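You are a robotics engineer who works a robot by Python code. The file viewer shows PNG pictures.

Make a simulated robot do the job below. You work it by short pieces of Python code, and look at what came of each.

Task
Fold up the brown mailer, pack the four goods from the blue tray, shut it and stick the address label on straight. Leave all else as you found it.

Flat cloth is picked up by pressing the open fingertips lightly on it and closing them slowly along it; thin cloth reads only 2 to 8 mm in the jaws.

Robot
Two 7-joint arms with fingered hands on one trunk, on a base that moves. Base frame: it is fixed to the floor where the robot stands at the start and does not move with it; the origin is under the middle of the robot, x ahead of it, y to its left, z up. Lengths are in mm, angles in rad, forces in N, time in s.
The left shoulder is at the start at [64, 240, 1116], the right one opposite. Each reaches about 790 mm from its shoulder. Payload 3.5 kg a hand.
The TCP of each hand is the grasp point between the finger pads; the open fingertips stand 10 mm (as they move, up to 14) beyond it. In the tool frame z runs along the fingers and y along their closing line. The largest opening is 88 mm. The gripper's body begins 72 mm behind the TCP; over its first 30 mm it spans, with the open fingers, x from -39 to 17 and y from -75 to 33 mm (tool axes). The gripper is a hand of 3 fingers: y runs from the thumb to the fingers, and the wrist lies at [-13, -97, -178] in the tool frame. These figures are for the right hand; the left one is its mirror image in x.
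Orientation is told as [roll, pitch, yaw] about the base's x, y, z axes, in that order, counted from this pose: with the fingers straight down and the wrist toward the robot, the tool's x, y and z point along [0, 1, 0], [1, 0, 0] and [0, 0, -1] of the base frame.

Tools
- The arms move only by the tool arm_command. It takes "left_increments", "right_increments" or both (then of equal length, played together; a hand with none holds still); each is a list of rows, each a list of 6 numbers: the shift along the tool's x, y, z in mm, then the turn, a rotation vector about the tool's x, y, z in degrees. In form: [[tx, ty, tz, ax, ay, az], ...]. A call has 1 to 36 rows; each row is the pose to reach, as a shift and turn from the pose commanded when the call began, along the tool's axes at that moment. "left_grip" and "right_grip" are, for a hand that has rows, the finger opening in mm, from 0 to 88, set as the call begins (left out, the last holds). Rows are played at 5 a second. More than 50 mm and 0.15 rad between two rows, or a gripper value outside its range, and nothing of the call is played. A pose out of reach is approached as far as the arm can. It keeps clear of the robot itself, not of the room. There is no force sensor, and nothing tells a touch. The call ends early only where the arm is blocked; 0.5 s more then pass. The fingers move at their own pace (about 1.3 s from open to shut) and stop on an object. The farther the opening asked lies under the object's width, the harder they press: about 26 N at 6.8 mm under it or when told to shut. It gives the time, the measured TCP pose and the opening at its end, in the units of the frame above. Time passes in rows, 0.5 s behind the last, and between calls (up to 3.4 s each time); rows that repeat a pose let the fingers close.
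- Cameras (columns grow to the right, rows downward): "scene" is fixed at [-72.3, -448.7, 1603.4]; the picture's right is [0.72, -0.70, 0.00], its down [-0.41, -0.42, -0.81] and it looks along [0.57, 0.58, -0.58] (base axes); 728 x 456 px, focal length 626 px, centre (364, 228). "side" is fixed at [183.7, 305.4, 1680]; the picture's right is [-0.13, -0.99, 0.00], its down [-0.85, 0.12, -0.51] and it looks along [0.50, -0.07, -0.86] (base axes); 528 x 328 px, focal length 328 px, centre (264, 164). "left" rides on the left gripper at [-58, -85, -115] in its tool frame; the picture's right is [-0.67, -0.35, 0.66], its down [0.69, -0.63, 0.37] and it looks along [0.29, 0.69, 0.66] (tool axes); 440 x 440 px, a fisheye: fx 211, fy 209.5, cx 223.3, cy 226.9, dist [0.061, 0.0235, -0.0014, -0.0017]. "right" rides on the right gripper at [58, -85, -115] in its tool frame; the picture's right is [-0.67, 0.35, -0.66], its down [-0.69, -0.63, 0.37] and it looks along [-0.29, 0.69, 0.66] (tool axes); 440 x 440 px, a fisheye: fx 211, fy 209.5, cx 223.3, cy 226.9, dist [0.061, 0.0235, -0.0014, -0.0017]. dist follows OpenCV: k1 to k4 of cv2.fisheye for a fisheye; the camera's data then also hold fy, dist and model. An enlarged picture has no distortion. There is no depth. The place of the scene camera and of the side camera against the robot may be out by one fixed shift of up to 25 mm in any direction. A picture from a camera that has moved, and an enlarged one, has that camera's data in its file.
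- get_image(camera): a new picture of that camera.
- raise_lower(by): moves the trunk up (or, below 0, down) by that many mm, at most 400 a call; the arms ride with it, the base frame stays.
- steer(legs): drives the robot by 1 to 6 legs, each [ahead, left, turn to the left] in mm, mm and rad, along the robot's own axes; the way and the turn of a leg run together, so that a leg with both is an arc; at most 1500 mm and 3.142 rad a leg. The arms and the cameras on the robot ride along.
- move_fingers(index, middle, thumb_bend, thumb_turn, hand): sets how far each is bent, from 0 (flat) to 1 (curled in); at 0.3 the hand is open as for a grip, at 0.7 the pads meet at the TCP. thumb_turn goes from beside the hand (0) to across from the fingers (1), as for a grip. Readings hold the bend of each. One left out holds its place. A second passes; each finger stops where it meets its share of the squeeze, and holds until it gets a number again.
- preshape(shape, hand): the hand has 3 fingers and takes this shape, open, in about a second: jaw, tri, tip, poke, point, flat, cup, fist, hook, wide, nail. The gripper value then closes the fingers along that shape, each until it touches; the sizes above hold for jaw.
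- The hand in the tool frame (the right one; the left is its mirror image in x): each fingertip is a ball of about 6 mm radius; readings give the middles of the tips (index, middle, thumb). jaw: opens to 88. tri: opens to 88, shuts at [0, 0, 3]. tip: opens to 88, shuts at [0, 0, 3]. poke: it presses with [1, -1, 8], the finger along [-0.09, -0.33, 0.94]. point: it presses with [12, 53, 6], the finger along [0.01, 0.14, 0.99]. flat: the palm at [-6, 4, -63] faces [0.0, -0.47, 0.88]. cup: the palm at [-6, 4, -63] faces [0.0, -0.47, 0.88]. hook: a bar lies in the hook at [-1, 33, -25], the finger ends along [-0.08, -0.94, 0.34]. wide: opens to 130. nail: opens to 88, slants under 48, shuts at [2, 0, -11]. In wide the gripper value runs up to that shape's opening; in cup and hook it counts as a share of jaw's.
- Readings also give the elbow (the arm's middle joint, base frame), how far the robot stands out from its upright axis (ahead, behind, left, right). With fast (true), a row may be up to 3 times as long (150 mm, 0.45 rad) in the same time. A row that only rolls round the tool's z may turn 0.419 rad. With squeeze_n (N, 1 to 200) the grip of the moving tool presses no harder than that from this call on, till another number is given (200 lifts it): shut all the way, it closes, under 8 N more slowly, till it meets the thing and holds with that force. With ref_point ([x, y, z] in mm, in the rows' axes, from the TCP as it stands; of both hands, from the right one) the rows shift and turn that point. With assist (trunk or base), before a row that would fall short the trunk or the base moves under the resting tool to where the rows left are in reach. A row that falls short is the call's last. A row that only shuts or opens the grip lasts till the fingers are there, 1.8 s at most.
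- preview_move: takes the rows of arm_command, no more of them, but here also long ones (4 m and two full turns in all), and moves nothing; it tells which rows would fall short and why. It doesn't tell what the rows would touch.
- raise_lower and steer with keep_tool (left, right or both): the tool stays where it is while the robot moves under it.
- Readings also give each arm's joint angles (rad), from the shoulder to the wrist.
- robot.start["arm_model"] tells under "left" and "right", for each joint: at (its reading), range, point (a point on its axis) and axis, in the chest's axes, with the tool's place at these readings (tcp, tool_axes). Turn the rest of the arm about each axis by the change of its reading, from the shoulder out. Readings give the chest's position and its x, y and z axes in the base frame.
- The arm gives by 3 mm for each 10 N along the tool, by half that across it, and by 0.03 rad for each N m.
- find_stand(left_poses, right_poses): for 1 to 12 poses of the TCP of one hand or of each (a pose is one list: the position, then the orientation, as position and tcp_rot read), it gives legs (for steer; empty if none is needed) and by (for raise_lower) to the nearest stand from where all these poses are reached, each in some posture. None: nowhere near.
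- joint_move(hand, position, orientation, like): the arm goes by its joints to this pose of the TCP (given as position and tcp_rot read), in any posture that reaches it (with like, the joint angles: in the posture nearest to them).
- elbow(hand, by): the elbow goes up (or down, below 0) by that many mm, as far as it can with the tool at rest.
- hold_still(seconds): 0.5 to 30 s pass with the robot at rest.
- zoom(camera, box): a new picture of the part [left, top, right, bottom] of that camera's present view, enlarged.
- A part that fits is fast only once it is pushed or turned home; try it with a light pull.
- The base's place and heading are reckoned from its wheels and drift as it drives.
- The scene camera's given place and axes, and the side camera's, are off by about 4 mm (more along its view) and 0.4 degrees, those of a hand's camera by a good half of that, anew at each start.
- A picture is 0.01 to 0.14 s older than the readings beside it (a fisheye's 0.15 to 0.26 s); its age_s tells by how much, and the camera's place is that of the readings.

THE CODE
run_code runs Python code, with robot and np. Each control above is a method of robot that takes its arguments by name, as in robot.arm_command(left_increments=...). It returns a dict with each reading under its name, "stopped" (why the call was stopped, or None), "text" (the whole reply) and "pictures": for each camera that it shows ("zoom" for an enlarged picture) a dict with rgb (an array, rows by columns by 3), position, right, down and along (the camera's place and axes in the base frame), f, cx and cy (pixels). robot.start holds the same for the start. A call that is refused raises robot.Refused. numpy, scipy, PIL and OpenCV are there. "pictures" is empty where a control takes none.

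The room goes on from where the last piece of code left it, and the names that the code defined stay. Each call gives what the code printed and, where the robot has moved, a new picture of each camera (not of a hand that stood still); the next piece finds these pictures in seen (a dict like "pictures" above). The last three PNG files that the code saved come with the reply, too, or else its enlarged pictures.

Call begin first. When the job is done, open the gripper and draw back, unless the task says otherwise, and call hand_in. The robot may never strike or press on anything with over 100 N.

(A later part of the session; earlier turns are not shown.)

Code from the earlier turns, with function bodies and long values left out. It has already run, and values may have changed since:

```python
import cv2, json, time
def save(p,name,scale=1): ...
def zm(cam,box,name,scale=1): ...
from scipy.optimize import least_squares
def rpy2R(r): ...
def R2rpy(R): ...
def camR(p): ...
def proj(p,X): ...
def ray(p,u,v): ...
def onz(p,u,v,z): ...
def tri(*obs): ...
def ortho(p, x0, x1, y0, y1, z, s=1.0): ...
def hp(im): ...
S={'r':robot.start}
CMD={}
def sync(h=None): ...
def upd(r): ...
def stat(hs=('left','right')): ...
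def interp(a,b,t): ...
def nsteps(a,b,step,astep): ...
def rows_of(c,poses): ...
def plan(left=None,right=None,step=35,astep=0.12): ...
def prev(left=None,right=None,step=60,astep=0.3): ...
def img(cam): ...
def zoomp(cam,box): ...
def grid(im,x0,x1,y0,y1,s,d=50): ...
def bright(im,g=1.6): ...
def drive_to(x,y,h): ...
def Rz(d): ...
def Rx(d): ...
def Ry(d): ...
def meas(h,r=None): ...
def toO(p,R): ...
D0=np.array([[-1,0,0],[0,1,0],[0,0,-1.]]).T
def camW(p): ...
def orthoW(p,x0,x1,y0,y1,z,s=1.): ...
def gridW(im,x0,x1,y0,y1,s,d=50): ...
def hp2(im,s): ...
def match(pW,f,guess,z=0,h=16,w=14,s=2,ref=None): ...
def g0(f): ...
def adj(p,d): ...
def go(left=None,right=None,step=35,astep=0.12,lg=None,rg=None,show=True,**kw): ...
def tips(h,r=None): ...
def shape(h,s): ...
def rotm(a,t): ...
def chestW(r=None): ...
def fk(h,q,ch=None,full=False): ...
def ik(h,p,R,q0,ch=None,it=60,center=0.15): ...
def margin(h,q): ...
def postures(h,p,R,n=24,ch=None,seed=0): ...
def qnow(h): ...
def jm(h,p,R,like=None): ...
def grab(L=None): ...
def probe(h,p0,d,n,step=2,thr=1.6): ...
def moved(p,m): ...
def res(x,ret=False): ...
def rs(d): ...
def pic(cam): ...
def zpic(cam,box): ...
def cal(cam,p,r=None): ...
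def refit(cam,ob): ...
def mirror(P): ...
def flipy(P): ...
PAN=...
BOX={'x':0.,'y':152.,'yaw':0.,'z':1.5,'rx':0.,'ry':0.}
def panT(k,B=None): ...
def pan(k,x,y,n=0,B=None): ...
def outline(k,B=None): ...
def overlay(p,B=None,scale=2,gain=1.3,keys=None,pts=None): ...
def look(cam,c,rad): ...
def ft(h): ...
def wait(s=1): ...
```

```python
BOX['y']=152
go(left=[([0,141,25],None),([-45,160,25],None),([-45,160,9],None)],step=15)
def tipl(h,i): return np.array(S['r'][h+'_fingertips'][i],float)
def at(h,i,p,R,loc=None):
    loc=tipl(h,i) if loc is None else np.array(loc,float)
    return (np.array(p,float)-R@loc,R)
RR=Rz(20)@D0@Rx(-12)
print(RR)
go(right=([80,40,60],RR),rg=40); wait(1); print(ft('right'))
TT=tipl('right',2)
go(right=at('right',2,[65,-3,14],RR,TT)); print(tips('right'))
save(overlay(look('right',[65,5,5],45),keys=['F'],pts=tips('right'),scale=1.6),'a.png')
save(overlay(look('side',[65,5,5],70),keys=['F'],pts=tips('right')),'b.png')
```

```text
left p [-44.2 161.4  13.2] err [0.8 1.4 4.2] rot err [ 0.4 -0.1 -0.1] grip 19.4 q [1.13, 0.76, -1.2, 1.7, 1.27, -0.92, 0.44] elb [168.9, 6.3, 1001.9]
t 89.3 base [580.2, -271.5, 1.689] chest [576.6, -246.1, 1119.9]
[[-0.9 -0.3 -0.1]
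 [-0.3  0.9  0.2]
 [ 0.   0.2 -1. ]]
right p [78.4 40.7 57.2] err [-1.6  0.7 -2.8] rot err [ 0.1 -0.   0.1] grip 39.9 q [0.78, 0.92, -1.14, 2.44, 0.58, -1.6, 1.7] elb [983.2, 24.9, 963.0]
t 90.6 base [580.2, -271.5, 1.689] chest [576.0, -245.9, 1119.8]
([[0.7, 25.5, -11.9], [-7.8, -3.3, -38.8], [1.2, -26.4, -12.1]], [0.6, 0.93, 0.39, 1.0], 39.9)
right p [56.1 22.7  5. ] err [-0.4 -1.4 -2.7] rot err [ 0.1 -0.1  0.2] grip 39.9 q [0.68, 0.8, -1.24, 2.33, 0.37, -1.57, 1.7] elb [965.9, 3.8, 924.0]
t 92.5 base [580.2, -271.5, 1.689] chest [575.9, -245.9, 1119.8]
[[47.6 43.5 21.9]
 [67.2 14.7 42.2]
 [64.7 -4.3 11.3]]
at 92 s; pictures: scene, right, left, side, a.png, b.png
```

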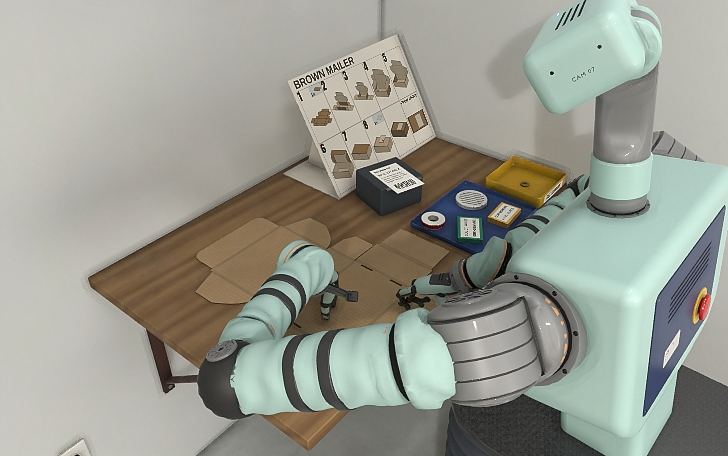

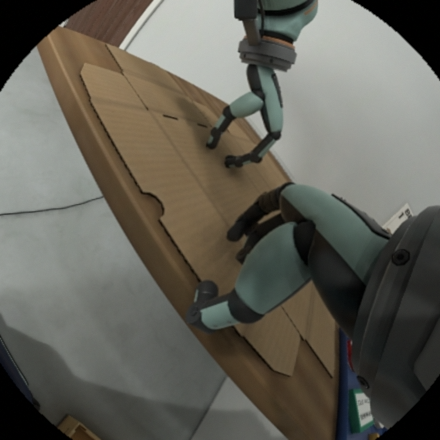

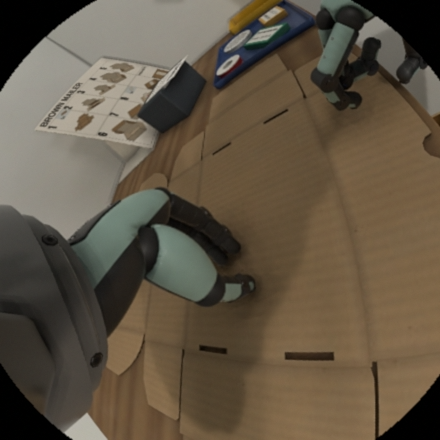

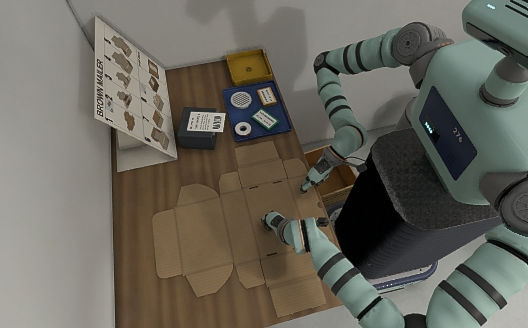

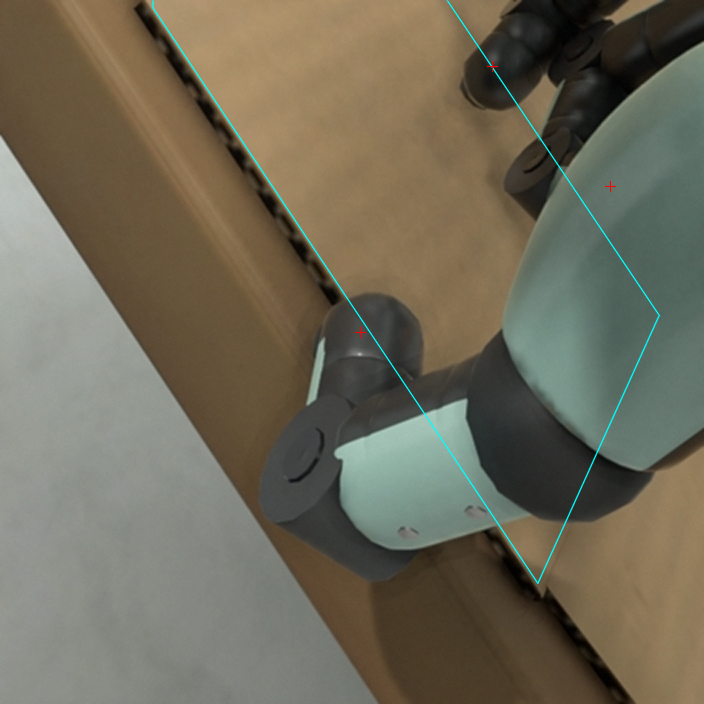

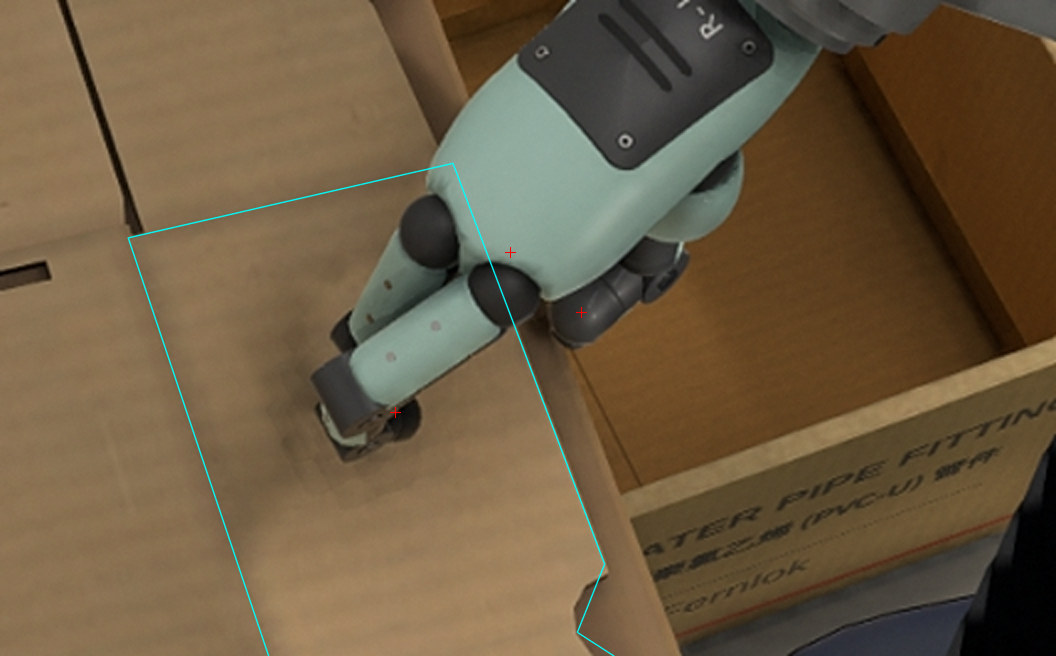

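```python
def step_tip(h,i,p,R,loc,**kw):
    go(**{h:at(h,i,p,R,loc)},show=False,**kw); print(np.array(p,float),'->',tips(h)[i],'tcp err',meas(h)[0]-CMD[h][0],'loc',tipl(h,i))
for z in (10,8,6,4): step_tip('right',2,[65,-2,z],RR,TT)
save(look('right',[65,5,5],35)['rgb'],'a.png')
for y in (1,4,7): step_tip('right',2,[65,y,4],RR,TT)
save(look('right',[65,10,5],35)['rgb'],'b.png')
```

```text
[65. -2. 10.] -> [65.7 -2.4  6.8] tcp err [ 0.6 -0.4 -3.2] loc [  1.2 -26.4 -12.1]
[65. -2.  8.] -> [64.2 -2.4  6.1] tcp err [-0.9 -0.5 -1.9] loc [  1.2 -26.4 -12.1]
[65. -2.  6.] -> [65.1 -1.7  6.2] tcp err [-1.3 -0.4 -0.1] loc [ -0.3 -26.2 -12.2]
[65. -2.  4.] -> [67.1 -1.5  6.9] tcp err [ 0.7 -0.3  2.5] loc [ -0.3 -26.2 -12.2]
[65.  1.  4.] -> [65.5 -2.4  6.9] tcp err [-0.4 -2.3  3.3] loc [  0.8 -27.9 -11.7]
[65.  4.  4.] -> [65.3 -0.3  5.6] tcp err [-0.7 -2.5  3.4] loc [  1.  -28.8 -10.4]
[65.  7.  4.] -> [64.5  2.6  4.7] tcp err [-0.2 -3.5  2.6] loc [  2.  -27.6 -10.1]
at 97 s; pictures: scene, right, side, a.png, b.png
```

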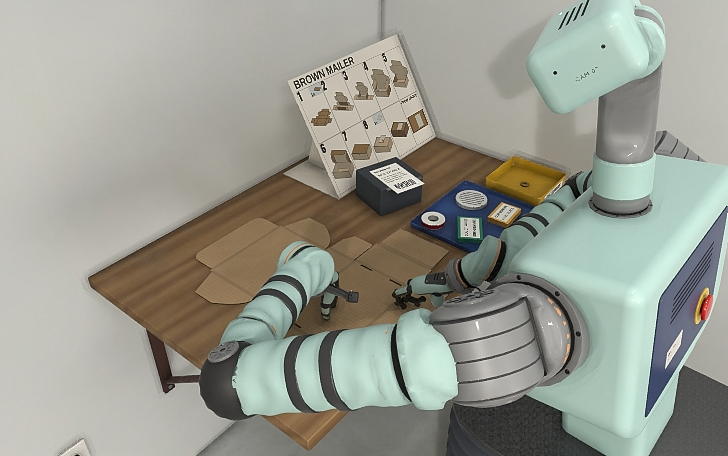

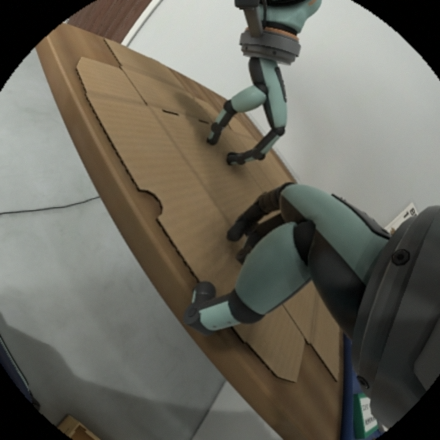

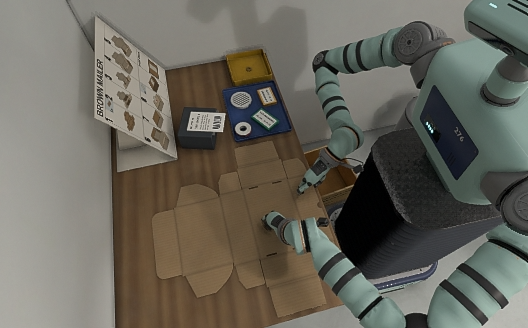

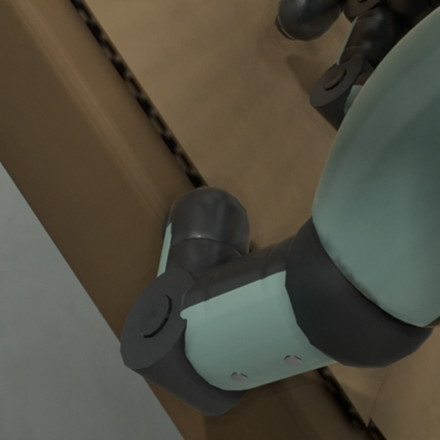

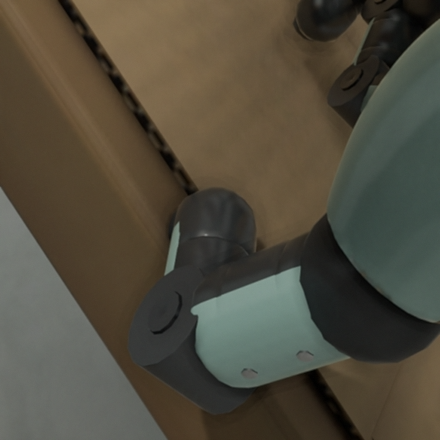

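```python
ims=[]
for y in (10,13,16):
    step_tip('right',2,[65,y,5],RR,TT); ims.append(overlay(look('right',[65,12,5],40),keys=['F'],scale=1.1))
save(np.hstack(ims),'a.png')
```

```text
[65. 10.  5.] -> [64.5  8.1  6.3] tcp err [-1.1 -1.6  2.7] loc [  0.8 -27.3 -10.6]
[65. 13.  5.] -> [64.1 10.   5.9] tcp err [-0.6 -3.2  0.7] loc [  1.5 -26.2 -12. ]
[65. 16.  5.] -> [63.8 15.3  7.6] tcp err [-0.9 -0.8  2.5] loc [  1.5 -26.2 -12. ]
at 99 s; pictures: scene, right, side, a.png
```

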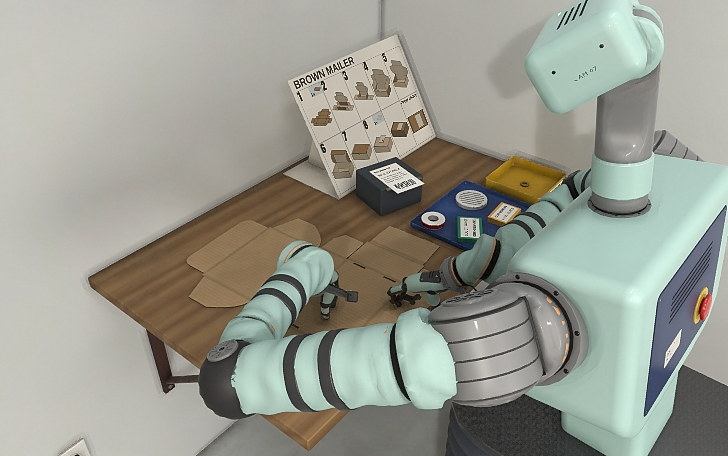

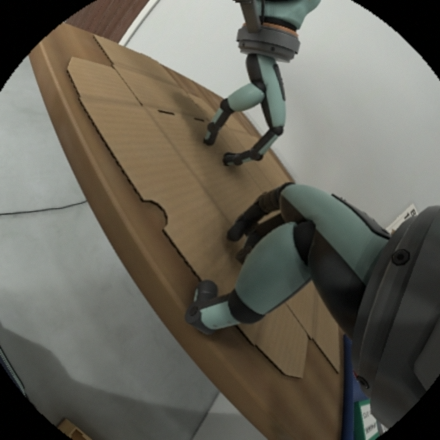

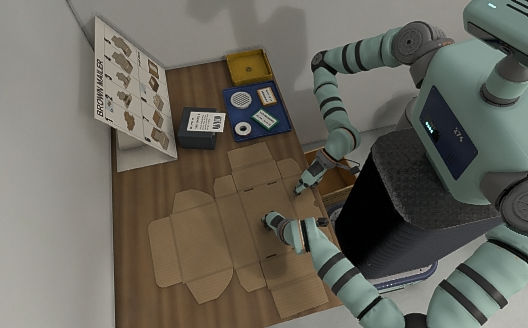

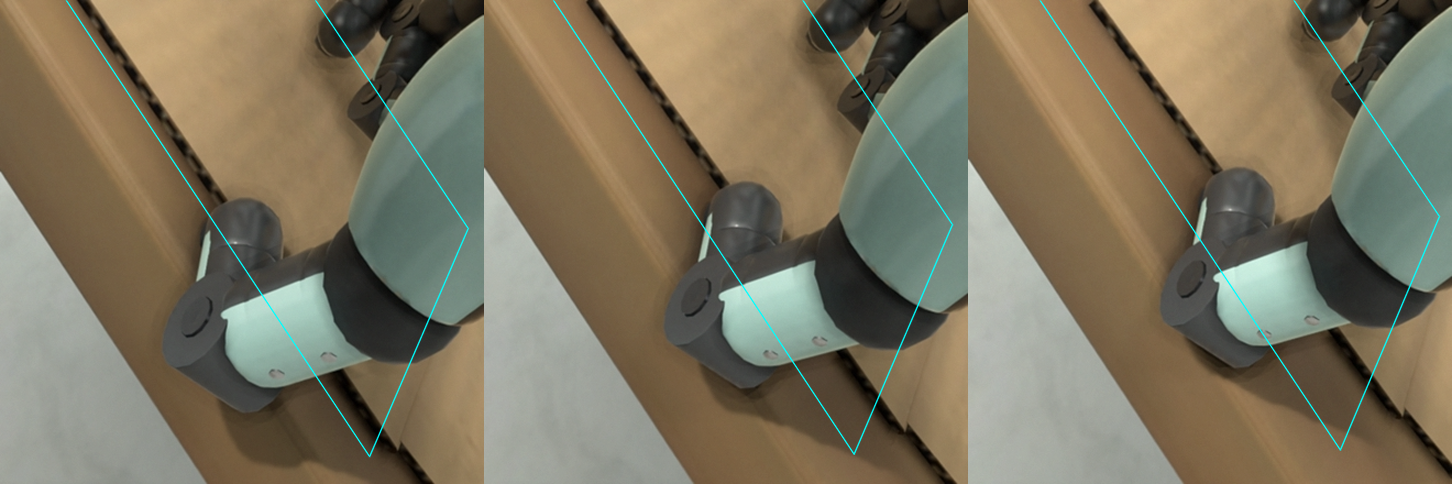

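```python
ims=[]
for y,z in ((17,9),(18,14),(20,20)):
    step_tip('right',2,[65,y,z],RR,TT); ims.append(overlay(look('right',[55,20,10],55),keys=[],scale=1.1))
save(np.hstack(ims),'a.png')
save(overlay(look('side',[0,130,0],190)),'b.png')
```

```text
[65. 17.  9.] -> [64.2 17.   6.5] tcp err [ 0.   0.  -1.3] loc [  2.1 -26.4 -10.8]
[65. 18. 14.] -> [63.8 18.2 10.1] tcp err [-0.3  0.2 -2.6] loc [  2.1 -26.4 -10.8]
[65. 20. 20.] -> [64.6 20.  17.1] tcp err [-0.2 -0.5 -2.8] loc [  1.3 -25.9 -11.9]
at 101 s; pictures: scene, right, side, a.png, b.png
```

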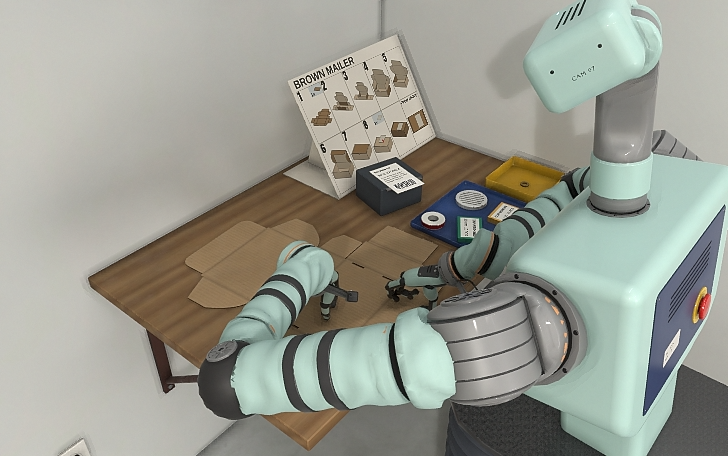

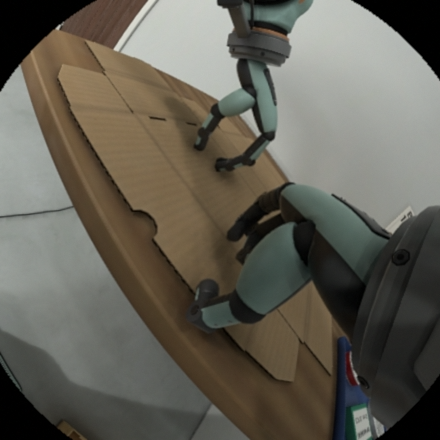

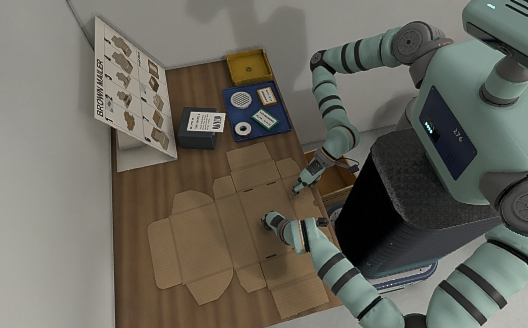

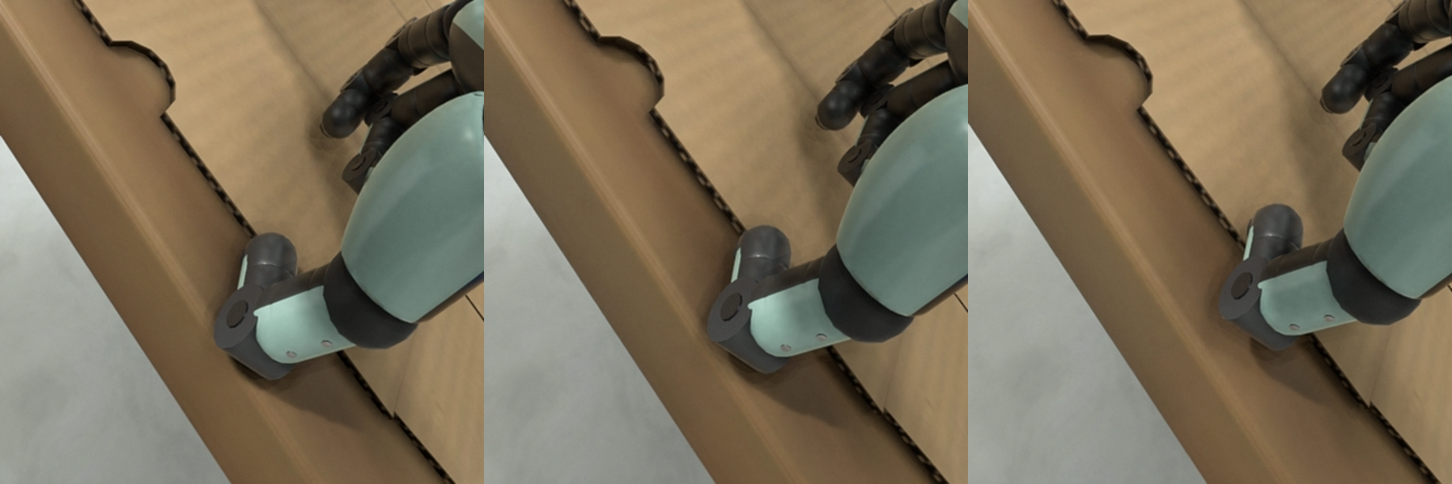

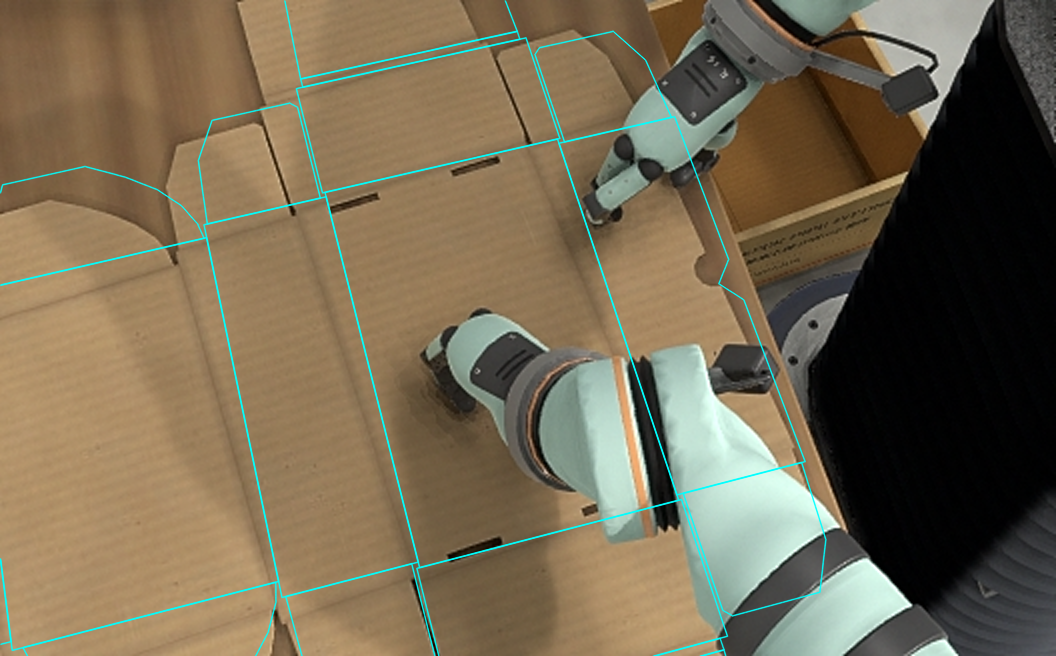

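```python
from matplotlib.path import Path as MPath
```

```text
Traceback (most recent call last):
  File "code28", line 2, in <module>
    from matplotlib.path import Path as MPath
ModuleNotFoundError: No module named 'matplotlib'
at 101 s; pictures: none, as the robot has not moved
```

```python
from scipy.ndimage import map_coordinates
def inpoly(P,xy,m=0):
    P=np.asarray(P,float); x,y=xy[:,0],xy[:,1]; c=np.zeros(len(xy),bool)
    for i in range(len(P)):
        a,b=P[i],P[(i+1)%len(P)]
        if a[1]!=b[1]: c^=((a[1]>y)!=(b[1]>y))&(x<(b[0]-a[0])*(y-a[1])/(b[1]-a[1])+a[0])
    return c
SLOTS=[[(sx*104.6,sy*23),(sx*109.4,sy*23),(sx*109.4,sy*52.5),(sx*104.6,sy*52.5)] for sx in(1,-1) for sy in(1,-1)]
def samples(keys,d=5):
    out=[]
    for k in keys:
        for P in ([PAN[k][3]]+(SLOTS if k=='base' else [])):
            P=np.array(P,float)
            for i in range(len(P)):
                a,b=P[i],P[(i+1)%len(P)]; L=np.linalg.norm(b-a); n=max(1,int(L/d))
                if L<4: continue
                for t in (np.arange(n)+.5)/n: out.append((k,a+(b-a)*t,(b-a)/L))
    return out
def place(sm,B):
    T={k:panT(k,B) for k in set(s[0] for s in sm)}
    Rs=np.array([T[s[0]][0] for s in sm]); ts=np.array([T[s[0]][1] for s in sm])
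    P=np.array([s[1] for s in sm]); Dn=np.array([s[2] for s in sm])
    return np.einsum('nij,nj->ni',Rs[:,:,:2],P)+ts,np.einsum('nij,nj->ni',Rs[:,:,:2],Dn)
def visible(X,c,B):
    vis=np.ones(len(X),bool); d=c-X; d/=np.linalg.norm(d,axis=1)[:,None]
    for k in PAN:
        R,t=panT(k,B); Xl=(X-t)@R; dl=d@R
        with np.errstate(all='ignore'): s=-Xl[:,2]/dl[:,2]
        ok=np.isfinite(s)&(s>4); s=np.where(ok,s,0)
        vis&=~(ok&inpoly(PAN[k][3],(Xl+dl*s[:,None])[:,:2]))
    return vis
def fit(pics,free,keys=None,B=None,rng=(14,10,7,5,3,3),verbose=True):
    B=BOX if B is None else B; sm=samples(list(PAN) if keys is None else keys); pre=[]
    for p in pics:
        im=cv2.GaussianBlur(p['rgb'].astype(np.float32),(0,0),0.9); g=np.log(im.mean(2)+10)
        rob=((im[...,1]>im[...,0]*1.04)|((im[...,0]<im[...,2]*1.18)&(im.mean(2)<95))).astype(np.uint8)
        rob=cv2.dilate(cv2.morphologyEx(rob,cv2.MORPH_OPEN,np.ones((5,5))),np.ones((7,7)))
        pre.append((g,rob))
    for w in rng:
        X,Dn=place(sm,B); M=[]
        for p,(g,rob) in zip(pics,pre):
            uv=proj(p,X); t=proj(p,X+Dn)-uv; ln=np.linalg.norm(t,axis=1); t/=np.maximum(ln,1e-6)[:,None]; n=np.c_[-t[:,1],t[:,0]]
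            H,Wd=g.shape; ok=visible(X,p['position'],B)&(uv[:,0]>6)&(uv[:,0]<Wd-7)&(uv[:,1]>6)&(uv[:,1]<H-7)&((X-p['position'])@p['along']>10)
            idx=np.where(ok)[0]
            if not len(idx): M.append(None); continue
            ppm=p['f']/np.linalg.norm(X[idx]-p['position'],axis=1)
            o=np.linspace(-1,1,41)[None]*np.maximum(w*ppm,2.5)[:,None]
            Q=uv[idx,None]+o[...,None]*n[idx,None]
            smp=lambda I,Q,o_=1:map_coordinates(I,[Q[...,1],Q[...,0]],order=o_,mode='nearest')
            G=sum(smp(g,Q+n[idx,None]+a*t[idx,None])-smp(g,Q-n[idx,None]+a*t[idx,None]) for a in(-3,-1.5,0,1.5,3))/5
            G=np.minimum(np.abs(G),0.25+0.1*np.abs(G))*(smp(rob,Q,0)==0)*np.exp(-.5*(np.linspace(-1,1,41)/0.9)**2)
            j=G.argmax(1); gm=G.max(1); good=gm>0.025
            M.append((idx[good],Q[np.arange(len(idx)),j][good],n[idx][good],ppm[good],np.sqrt(np.minimum(gm[good],0.12)/0.12)))
        v0=np.array([B[k] for k in free],float)
        def rs(v):
            B2=dict(B); B2.update(zip(free,v)); X,_=place(sm,B2)
            return np.concatenate([((proj(p,X[m[0]])-m[1])*m[2]).sum(1)/m[3]*m[4] for p,m in zip(pics,M) if m is not None]+[(v-v0)*0.05])
        s=least_squares(rs,v0,loss='cauchy',f_scale=max(1.2,w/3),max_nfev=8,diff_step=None)
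        B.update(zip(free,map(float,s.x)))
    if verbose: print('fit',{k:round(B[k],1) for k in free},'n',len(s.fun),'med',round(float(np.median(np.abs(s.fun))),2))
    return B
BOX.update(x=1,y=158,yaw=5.5)
ps=look('side',[0,220,0],260); pr=pic('right')
t0=time.time(); fit([ps,pr],['x','y','yaw','F']); print(time.time()-t0)
save(overlay(ps),'a.png'); save(overlay(pr),'b.png')
```

```text
fit {'x': -2.1, 'y': 164.3, 'yaw': 4.3, 'F': 1.2} n 2166 med 0.88
1.889228105545044
at 101 s; pictures: a.png, b.png
```

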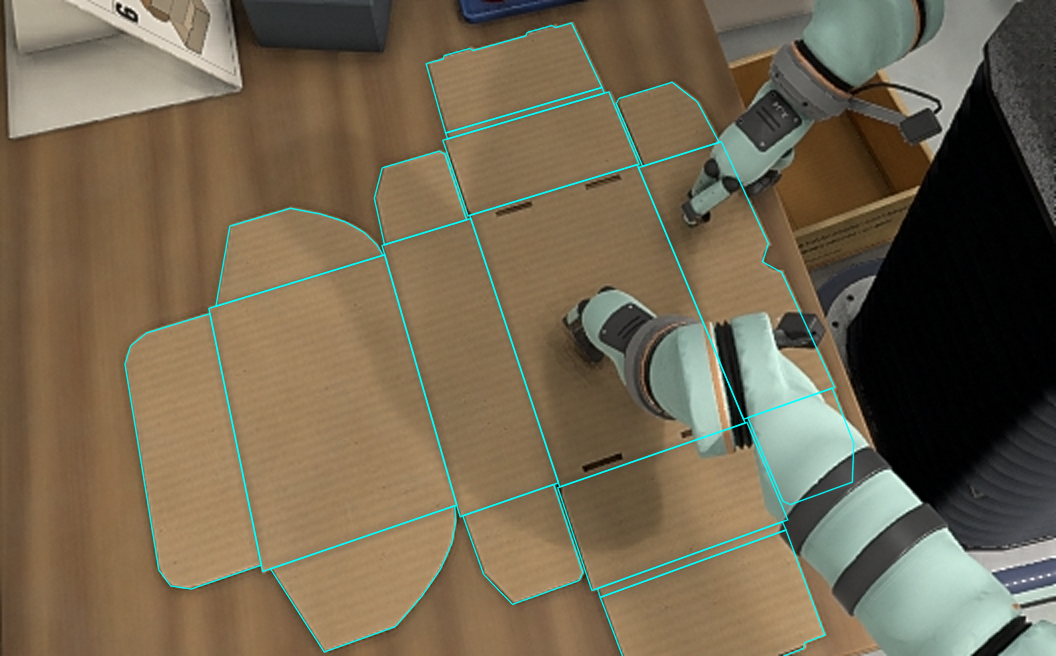

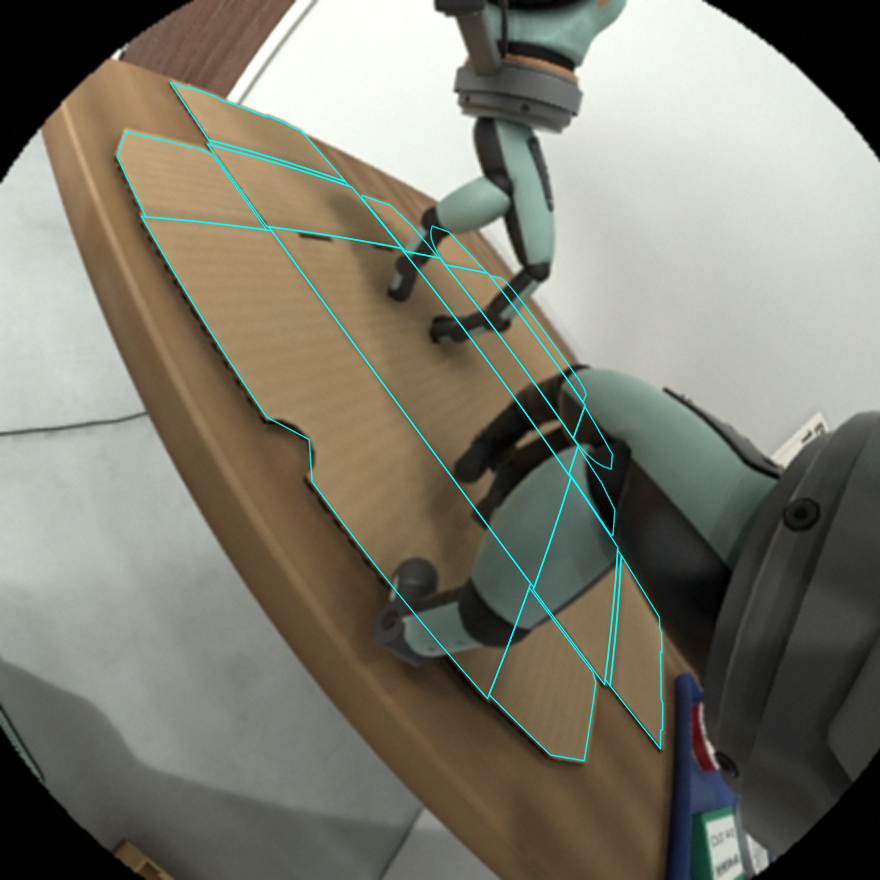

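```python
def prevq(h,poses,ch=None):
    q=qnow(h); out=[]
    for p,R in poses:
        q,e=ik(h,p,R,q,ch,it=25,center=0.05); out.append((round(margin(h,q),2),round(e,1)))
    return out
RL=Rz(-70)@D0
go(left=[([-45,160,35],None),([0,170,35],RL)],right=[([60,30,60],None),([190,50,110],Rz(35)@D0)],lg=88); wait(1); print(ft('left'))
go(left=([0,170,16],None),show=False)
for z in (13,11,9):
    go(left=([0,170,z],None),show=False); print(z,meas('left')[0],S['r']['left_fingertips'],tips('left')[:,2])
go(left=([0,150,9],Rz(-74)@D0),step=5); print(ft('left'))
ps=look('side',[0,220,0],260); BOX['F']=0
save(overlay(ps),'a.png')
```

```text
left p [  0.5 171.1  35.7] err [0.5 1.1 0.7] rot err [-0.3  0.  -0.3] grip 81.8 q [1.24, 0.64, -1.2, 1.56, 1.5, -0.95, 0.19] elb [201.9, 37.2, 1020.1]
right p [188.9  49.4 108.1] err [-1.1 -0.6 -1.9] rot err [-0.1  0.1  0.3] grip 40.4 q [0.95, 1.48, -1.03, 2.42, 1.17, -0.97, 1.0] elb [1067.7, -10.3, 1116.1]
t 103.4 base [580.2, -271.5, 1.689] chest [575.2, -245.2, 1120.9]
([[-5.3, 47.6, 2.8], [9.3, 49.7, 4.7], [-0.1, -50.3, 1.6]], [0.31, 0.3, 0.34, 0.97], 81.8)
13 [  0.2 172.9  13.8] [[-5.3, 47.6, 2.8], [9.3, 49.7, 4.7], [-0.1, -50.3, 1.6]] [10.9  8.9 12.3]
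11 [  0.7 171.7  12.7] [[-5.3, 47.6, 2.8], [9.3, 49.5, 3.0], [-0.1, -50.3, 1.6]] [ 9.8  9.6 11.1]
9 [  0.6 171.8  12.2] [[-5.3, 47.6, 2.8], [9.3, 49.5, 3.0], [-0.1, -50.3, 1.6]] [ 9.6  9.4 10.3]
left p [  1.2 152.4  11.3] err [1.2 2.4 2.3] rot err [ 0.  -0.3  0.1] grip 81.9 q [1.18, 0.64, -1.22, 1.57, 1.48, -0.91, 0.11] elb [203.4, 25.4, 1001.8]
t 108.2 base [580.2, -271.5, 1.689] chest [575.7, -245.2, 1121.6]
([[-5.3, 47.6, 2.8], [8.6, 51.2, 3.7], [-0.1, -50.3, 1.6]], [0.31, 0.29, 0.34, 0.97], 81.9)
at 108 s; pictures: scene, right, left, side, a.png
```

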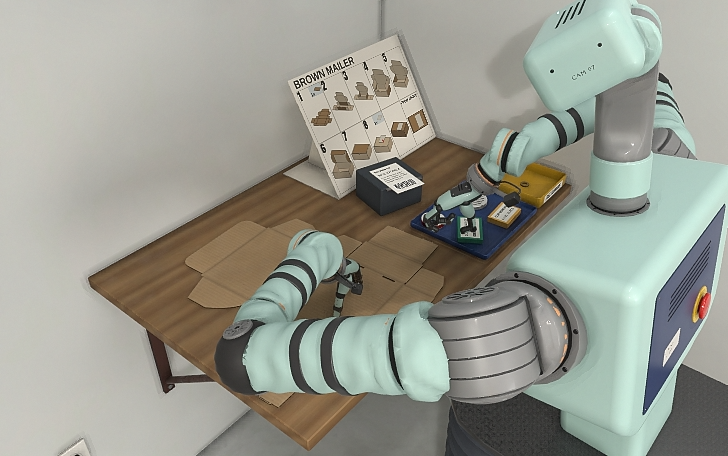

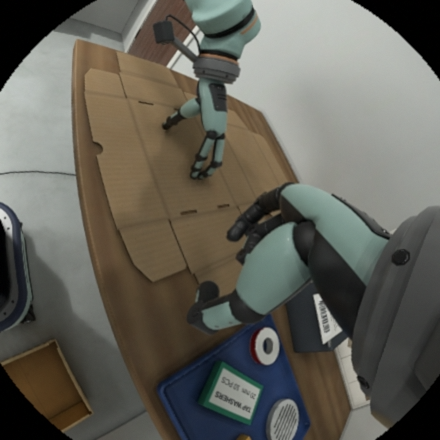

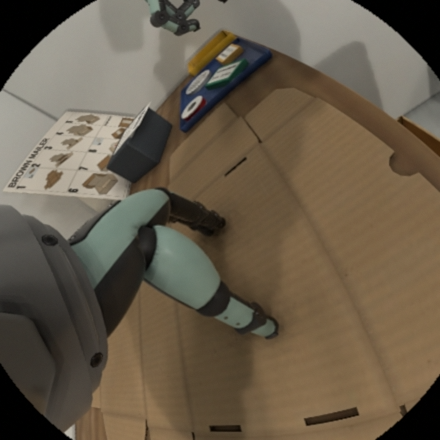

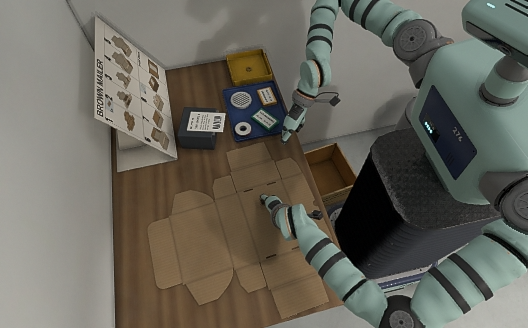

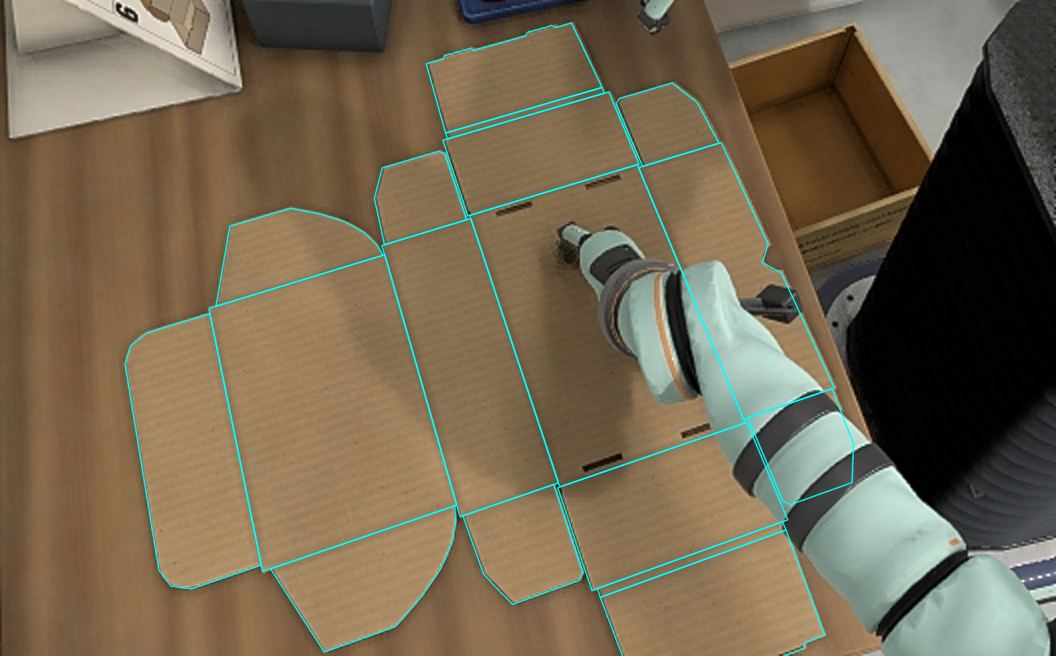

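```python
go(left=([0,150,50],None),show=False); shape('right','jaw'); shape('left','jaw')
RL=Rz(-25)@D0@Rx(10); RR=Rz(25)@D0@Rx(10)
LL=np.array([-5,48.5,2.5]); LR=np.array([5,48.5,2.5])
pl=pan('base',-228,68+16); pr_=pan('base',228,68+16); print(pl,pr_)
def up(p,z): return np.array([p[0],p[1],z],float)
go(left=at('left',0,up(pl,50),RL,LL),right=at('right',0,up(pr_,50),RR,LR),lg=88,rg=88)
go(left=at('left',0,up(pl,12),RL,LL),right=at('right',0,up(pr_,12),RR,LR),show=False); print(tips('left'),tips('right'))
go(left=at('left',0,up(pl,6),RL,LL),right=at('right',0,up(pr_,6),RR,LR),show=False); print(tips('left'),tips('right'))
```

```text
right jaw [0.32, 0.34, 0.36, 0.98] [[4.6, 47.6, 1.6], [-9.8, 45.0, 3.8], [1.1, -48.4, 1.1]]
left jaw [0.31, 0.3, 0.34, 0.97] [[-5.3, 47.6, 2.8], [9.0, 49.5, 3.2], [-0.1, -50.3, 1.6]]
[-235.8  230.8    1.5] [218.9 265.3   1.5]
left p [-258.9  191.8   63. ] err [1.5 1.7 2.1] rot err [ 0.  -0.1 -0.2] grip 82.0 q [1.12, 1.24, -1.15, 1.83, 1.45, -1.08, 0.83] elb [73.5, -67.2, 1086.3]
right p [242.2 224.2  57.8] err [-1.3 -0.4 -3.1] rot err [-0.1 -0.1  0.3] grip 80.5 q [1.17, 1.09, -1.12, 1.56, 1.57, -1.09, 0.57] elb [986.9, 70.8, 1070.9]
t 116.3 base [580.2, -271.5, 1.689] chest [574.3, -244.1, 1121.5]
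[[-234.4  232.5   13.3]
 [-246.6  240.2   12.5]
 [-280.2  147.7   31.4]] [[218.2 267.5  12.3]
 [230.6 273.5  11. ]
 [264.2 181.3  30.6]]
[[-235.3  231.     7.3]
 [-247.4  238.7    6.6]
 [-281.   146.2   25.3]] [[218.5 268.    8.9]
 [231.7 273.4   7.1]
 [264.4 181.6  26.4]]
at 118 s; pictures: scene, right, left, side
```

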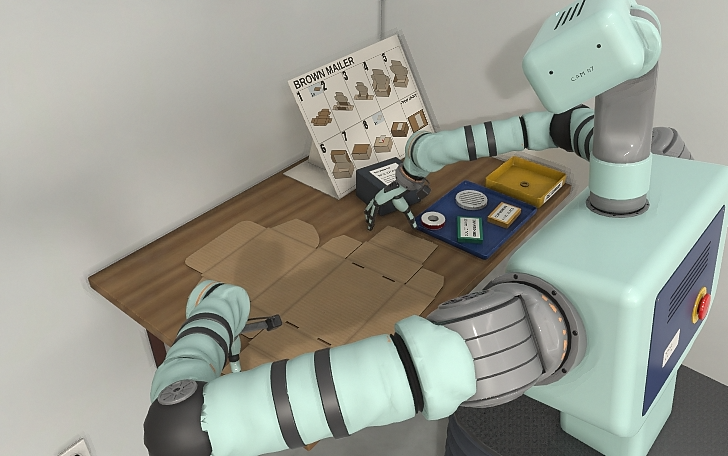

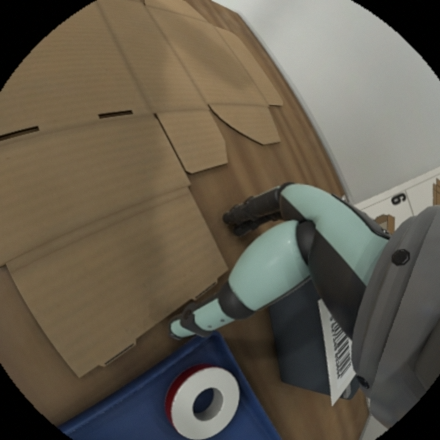

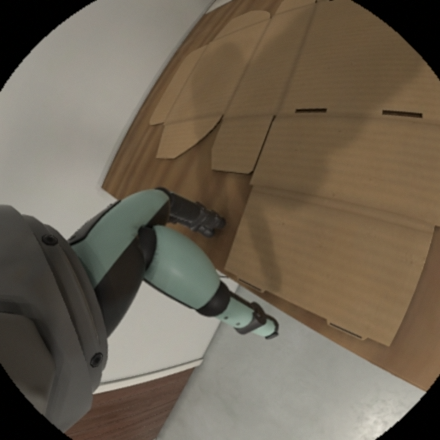

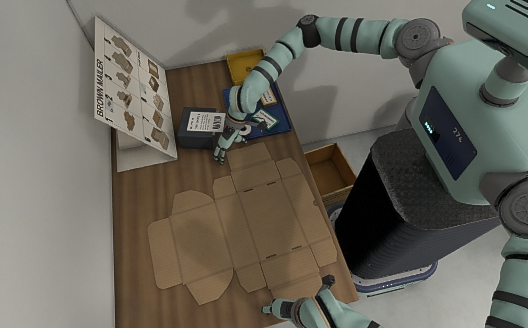

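```python
RL2=RL@Ry(-4); RR2=RR@Ry(4)
print((RL2@np.array([14,0,0]))[2],(RR2@np.array([-14,0,0]))[2])
if (RL2@np.array([14,0,0]))[2]<0: RL2=RL@Ry(4); RR2=RR@Ry(-4)
RL,RR=RL2,RR2
go(left=at('left',0,up(pl,5),RL,LL),right=at('right',0,up(pr_,5),RR,LR),show=False); print(tips('left'),tips('right'))
go(left=at('left',0,[-230,195,5],RL,LL),right=at('right',0,[224,193,5],RR,LR),step=8); print(tips('left'),tips('right'))
BOX.update(x=-2,y=123,yaw=0)
ps=look('side',[0,200,0],260); fit([ps],['x','y','yaw'])
save(overlay(ps),'a.png')
```

```text
-0.9617540263240998 -0.9617540263240998
[[-236.   232.7    7.7]
 [-248.1  240.5    8. ]
 [-281.   147.5   26. ]] [[218.4 267.9   8.6]
 [230.1 274.5   7.6]
 [263.9 181.2  26. ]]
left p [-254.2  155.9   17.6] err [0.1 1.7 1.3] rot err [ 0.2 -0.   0.1] grip 79.5 q [1.03, 1.22, -1.21, 1.93, 1.19, -1.08, 1.01] elb [74.1, -74.4, 1065.1]
right p [246.2 155.2  17.2] err [-2.2  3.   0.9] rot err [0.6 0.2 0.1] grip 79.0 q [1.02, 1.21, -1.17, 1.85, 1.26, -1.02, 0.81] elb [1023.1, 34.6, 1062.9]
t 123.4 base [580.2, -271.5, 1.689] chest [573.8, -244.6, 1120.9]
[[-229.5  197.3    6.6]
 [-242.5  202.8    7.2]
 [-275.2  110.6   25.6]] [[221.8 197.    7.3]
 [234.2 201.4   7.2]
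 [267.4 110.4  24.7]]
fit {'x': -3.9, 'y': 128.2, 'yaw': -0.3} n 1355 med 0.84
at 124 s; pictures: scene, right, left, side, a.png
```

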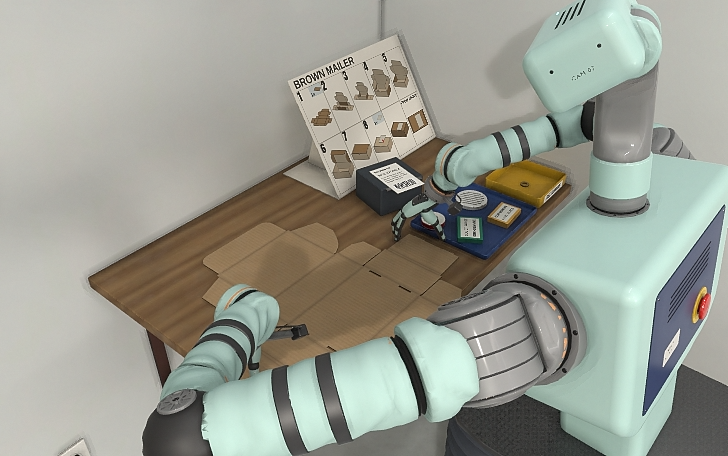

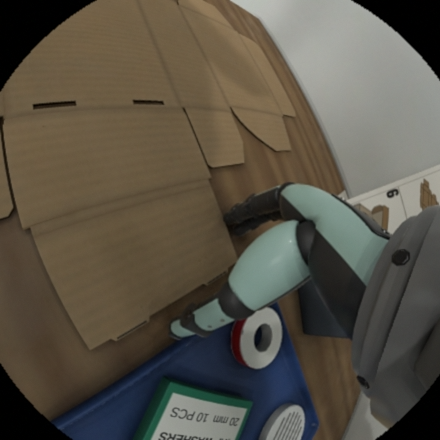

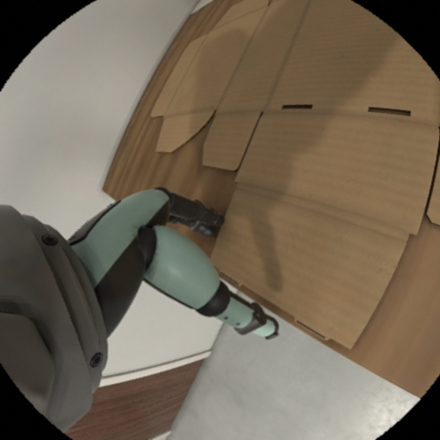

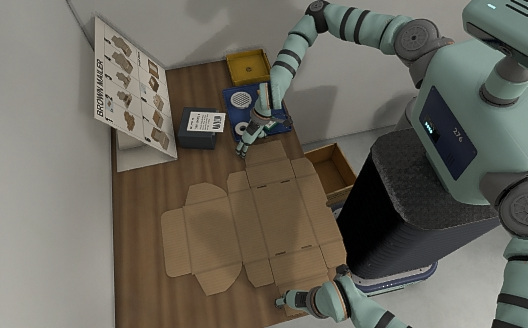

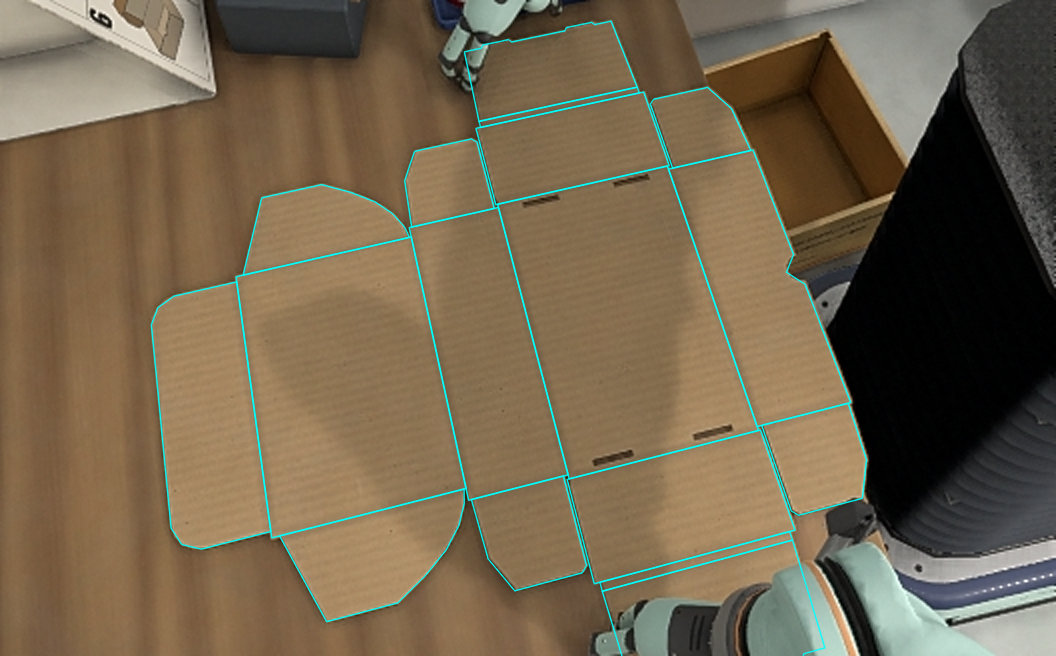

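```python
go(left=at('left',0,[-230,189,5],RL,LL),right=at('right',0,[224,188,5],RR,LR),step=5,show=False)
go(left=[at('left',0,[-230,196,8],RL,LL),at('left',0,[-230,200,60],RL,LL)],right=[at('right',0,[224,195,8],RR,LR),at('right',0,[224,200,60],RR,LR)],show=False)
BOX['y']=122; ps=look('side',[0,200,0],260); fit([ps],['x','y','yaw'])
RL=Rz(-80)@D0; RR=Rz(25)@D0@Rx(-20)
go(left=([-45,138,40],RL),right=([110,-10,70],RR),lg=70)
shape('right','nail'); go(right=(CMD['right'][0],None),rg=40,show=False); wait(1); print(ft('right'))
go(left=([-45,138,8.5],RL),step=10)
TT=tipl('right',2)
go(right=[at('right',2,[70,-45,30],RR,TT),at('right',2,[70,-45,-22],RR,TT),at('right',2,[70,-12,-22],RR,TT)],step=20); print(tips('right'))
```

```text
fit {'x': -3.2, 'y': 116.8, 'yaw': 1.2} n 1348 med 0.76
NOTE: ['right hand out of reach, approached as far as the arm can: row 8 (row 8: joint 4 at its end (1 is at the shoulder); short by 22.0 mm and 0.052 rad)']
left p [-68.4 141.2  43.9] err [-23.4   3.2   3.9] rot err [-0.2  1.1  5.8] grip 70.4 q [1.19, 0.88, -1.21, 1.78, 1.6, -0.94, 0.09] elb [144.6, 3.1, 1035.5]
right p [138.3  26.   69.2] err [28.3 36.  -0.8] rot err [-5.2 -3.5  0. ] grip 79.2 q [0.1, 0.65, -0.38, 2.52, 0.73, -1.47, 0.79] elb [978.1, -147.3, 867.7]
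t 132.4 base [580.2, -271.5, 1.689] chest [574.2, -244.7, 1120.3]
right nail [0.3, 0.91, 0.36, 0.97] [[0.8, 49.8, 2.2], [-8.4, -1.7, -37.4], [0.9, -49.9, 0.4]]
([[1.0, 26.2, -10.9], [-8.3, -3.2, -38.6], [0.3, -26.3, -11.6]], [0.59, 0.93, 0.39, 1.0], 41.4)
left p [-45.  139.5  12.3] err [-0.   1.5  3.8] rot err [-0.  -0.5  0.5] grip 68.9 q [1.14, 0.77, -1.22, 1.67, 1.62, -0.9, -0.09] elb [166.1, 6.8, 1013.2]
t 137.1 base [580.1, -271.5, 1.689] chest [574.0, -245.9, 1119.9]
right p [ 55.3   9.9 -12.5] err [-2.8 -4.2 11.4] rot err [0.8 0.8 0.1] grip 36.8 q [-0.05, 0.4, -0.64, 2.26, 0.14, -1.0, 0.63] elb [916.6, -217.4, 831.0]
t 139.8 base [580.2, -271.7, 1.689] chest [575.3, -251.5, 1120.2]
[[ 48.8  18.3   9.8]
 [ 70.2  -1.7  22.3]
 [ 67.9 -16.6 -11.2]]
at 140 s; pictures: scene, right, left, side, 185_zoom.png
```

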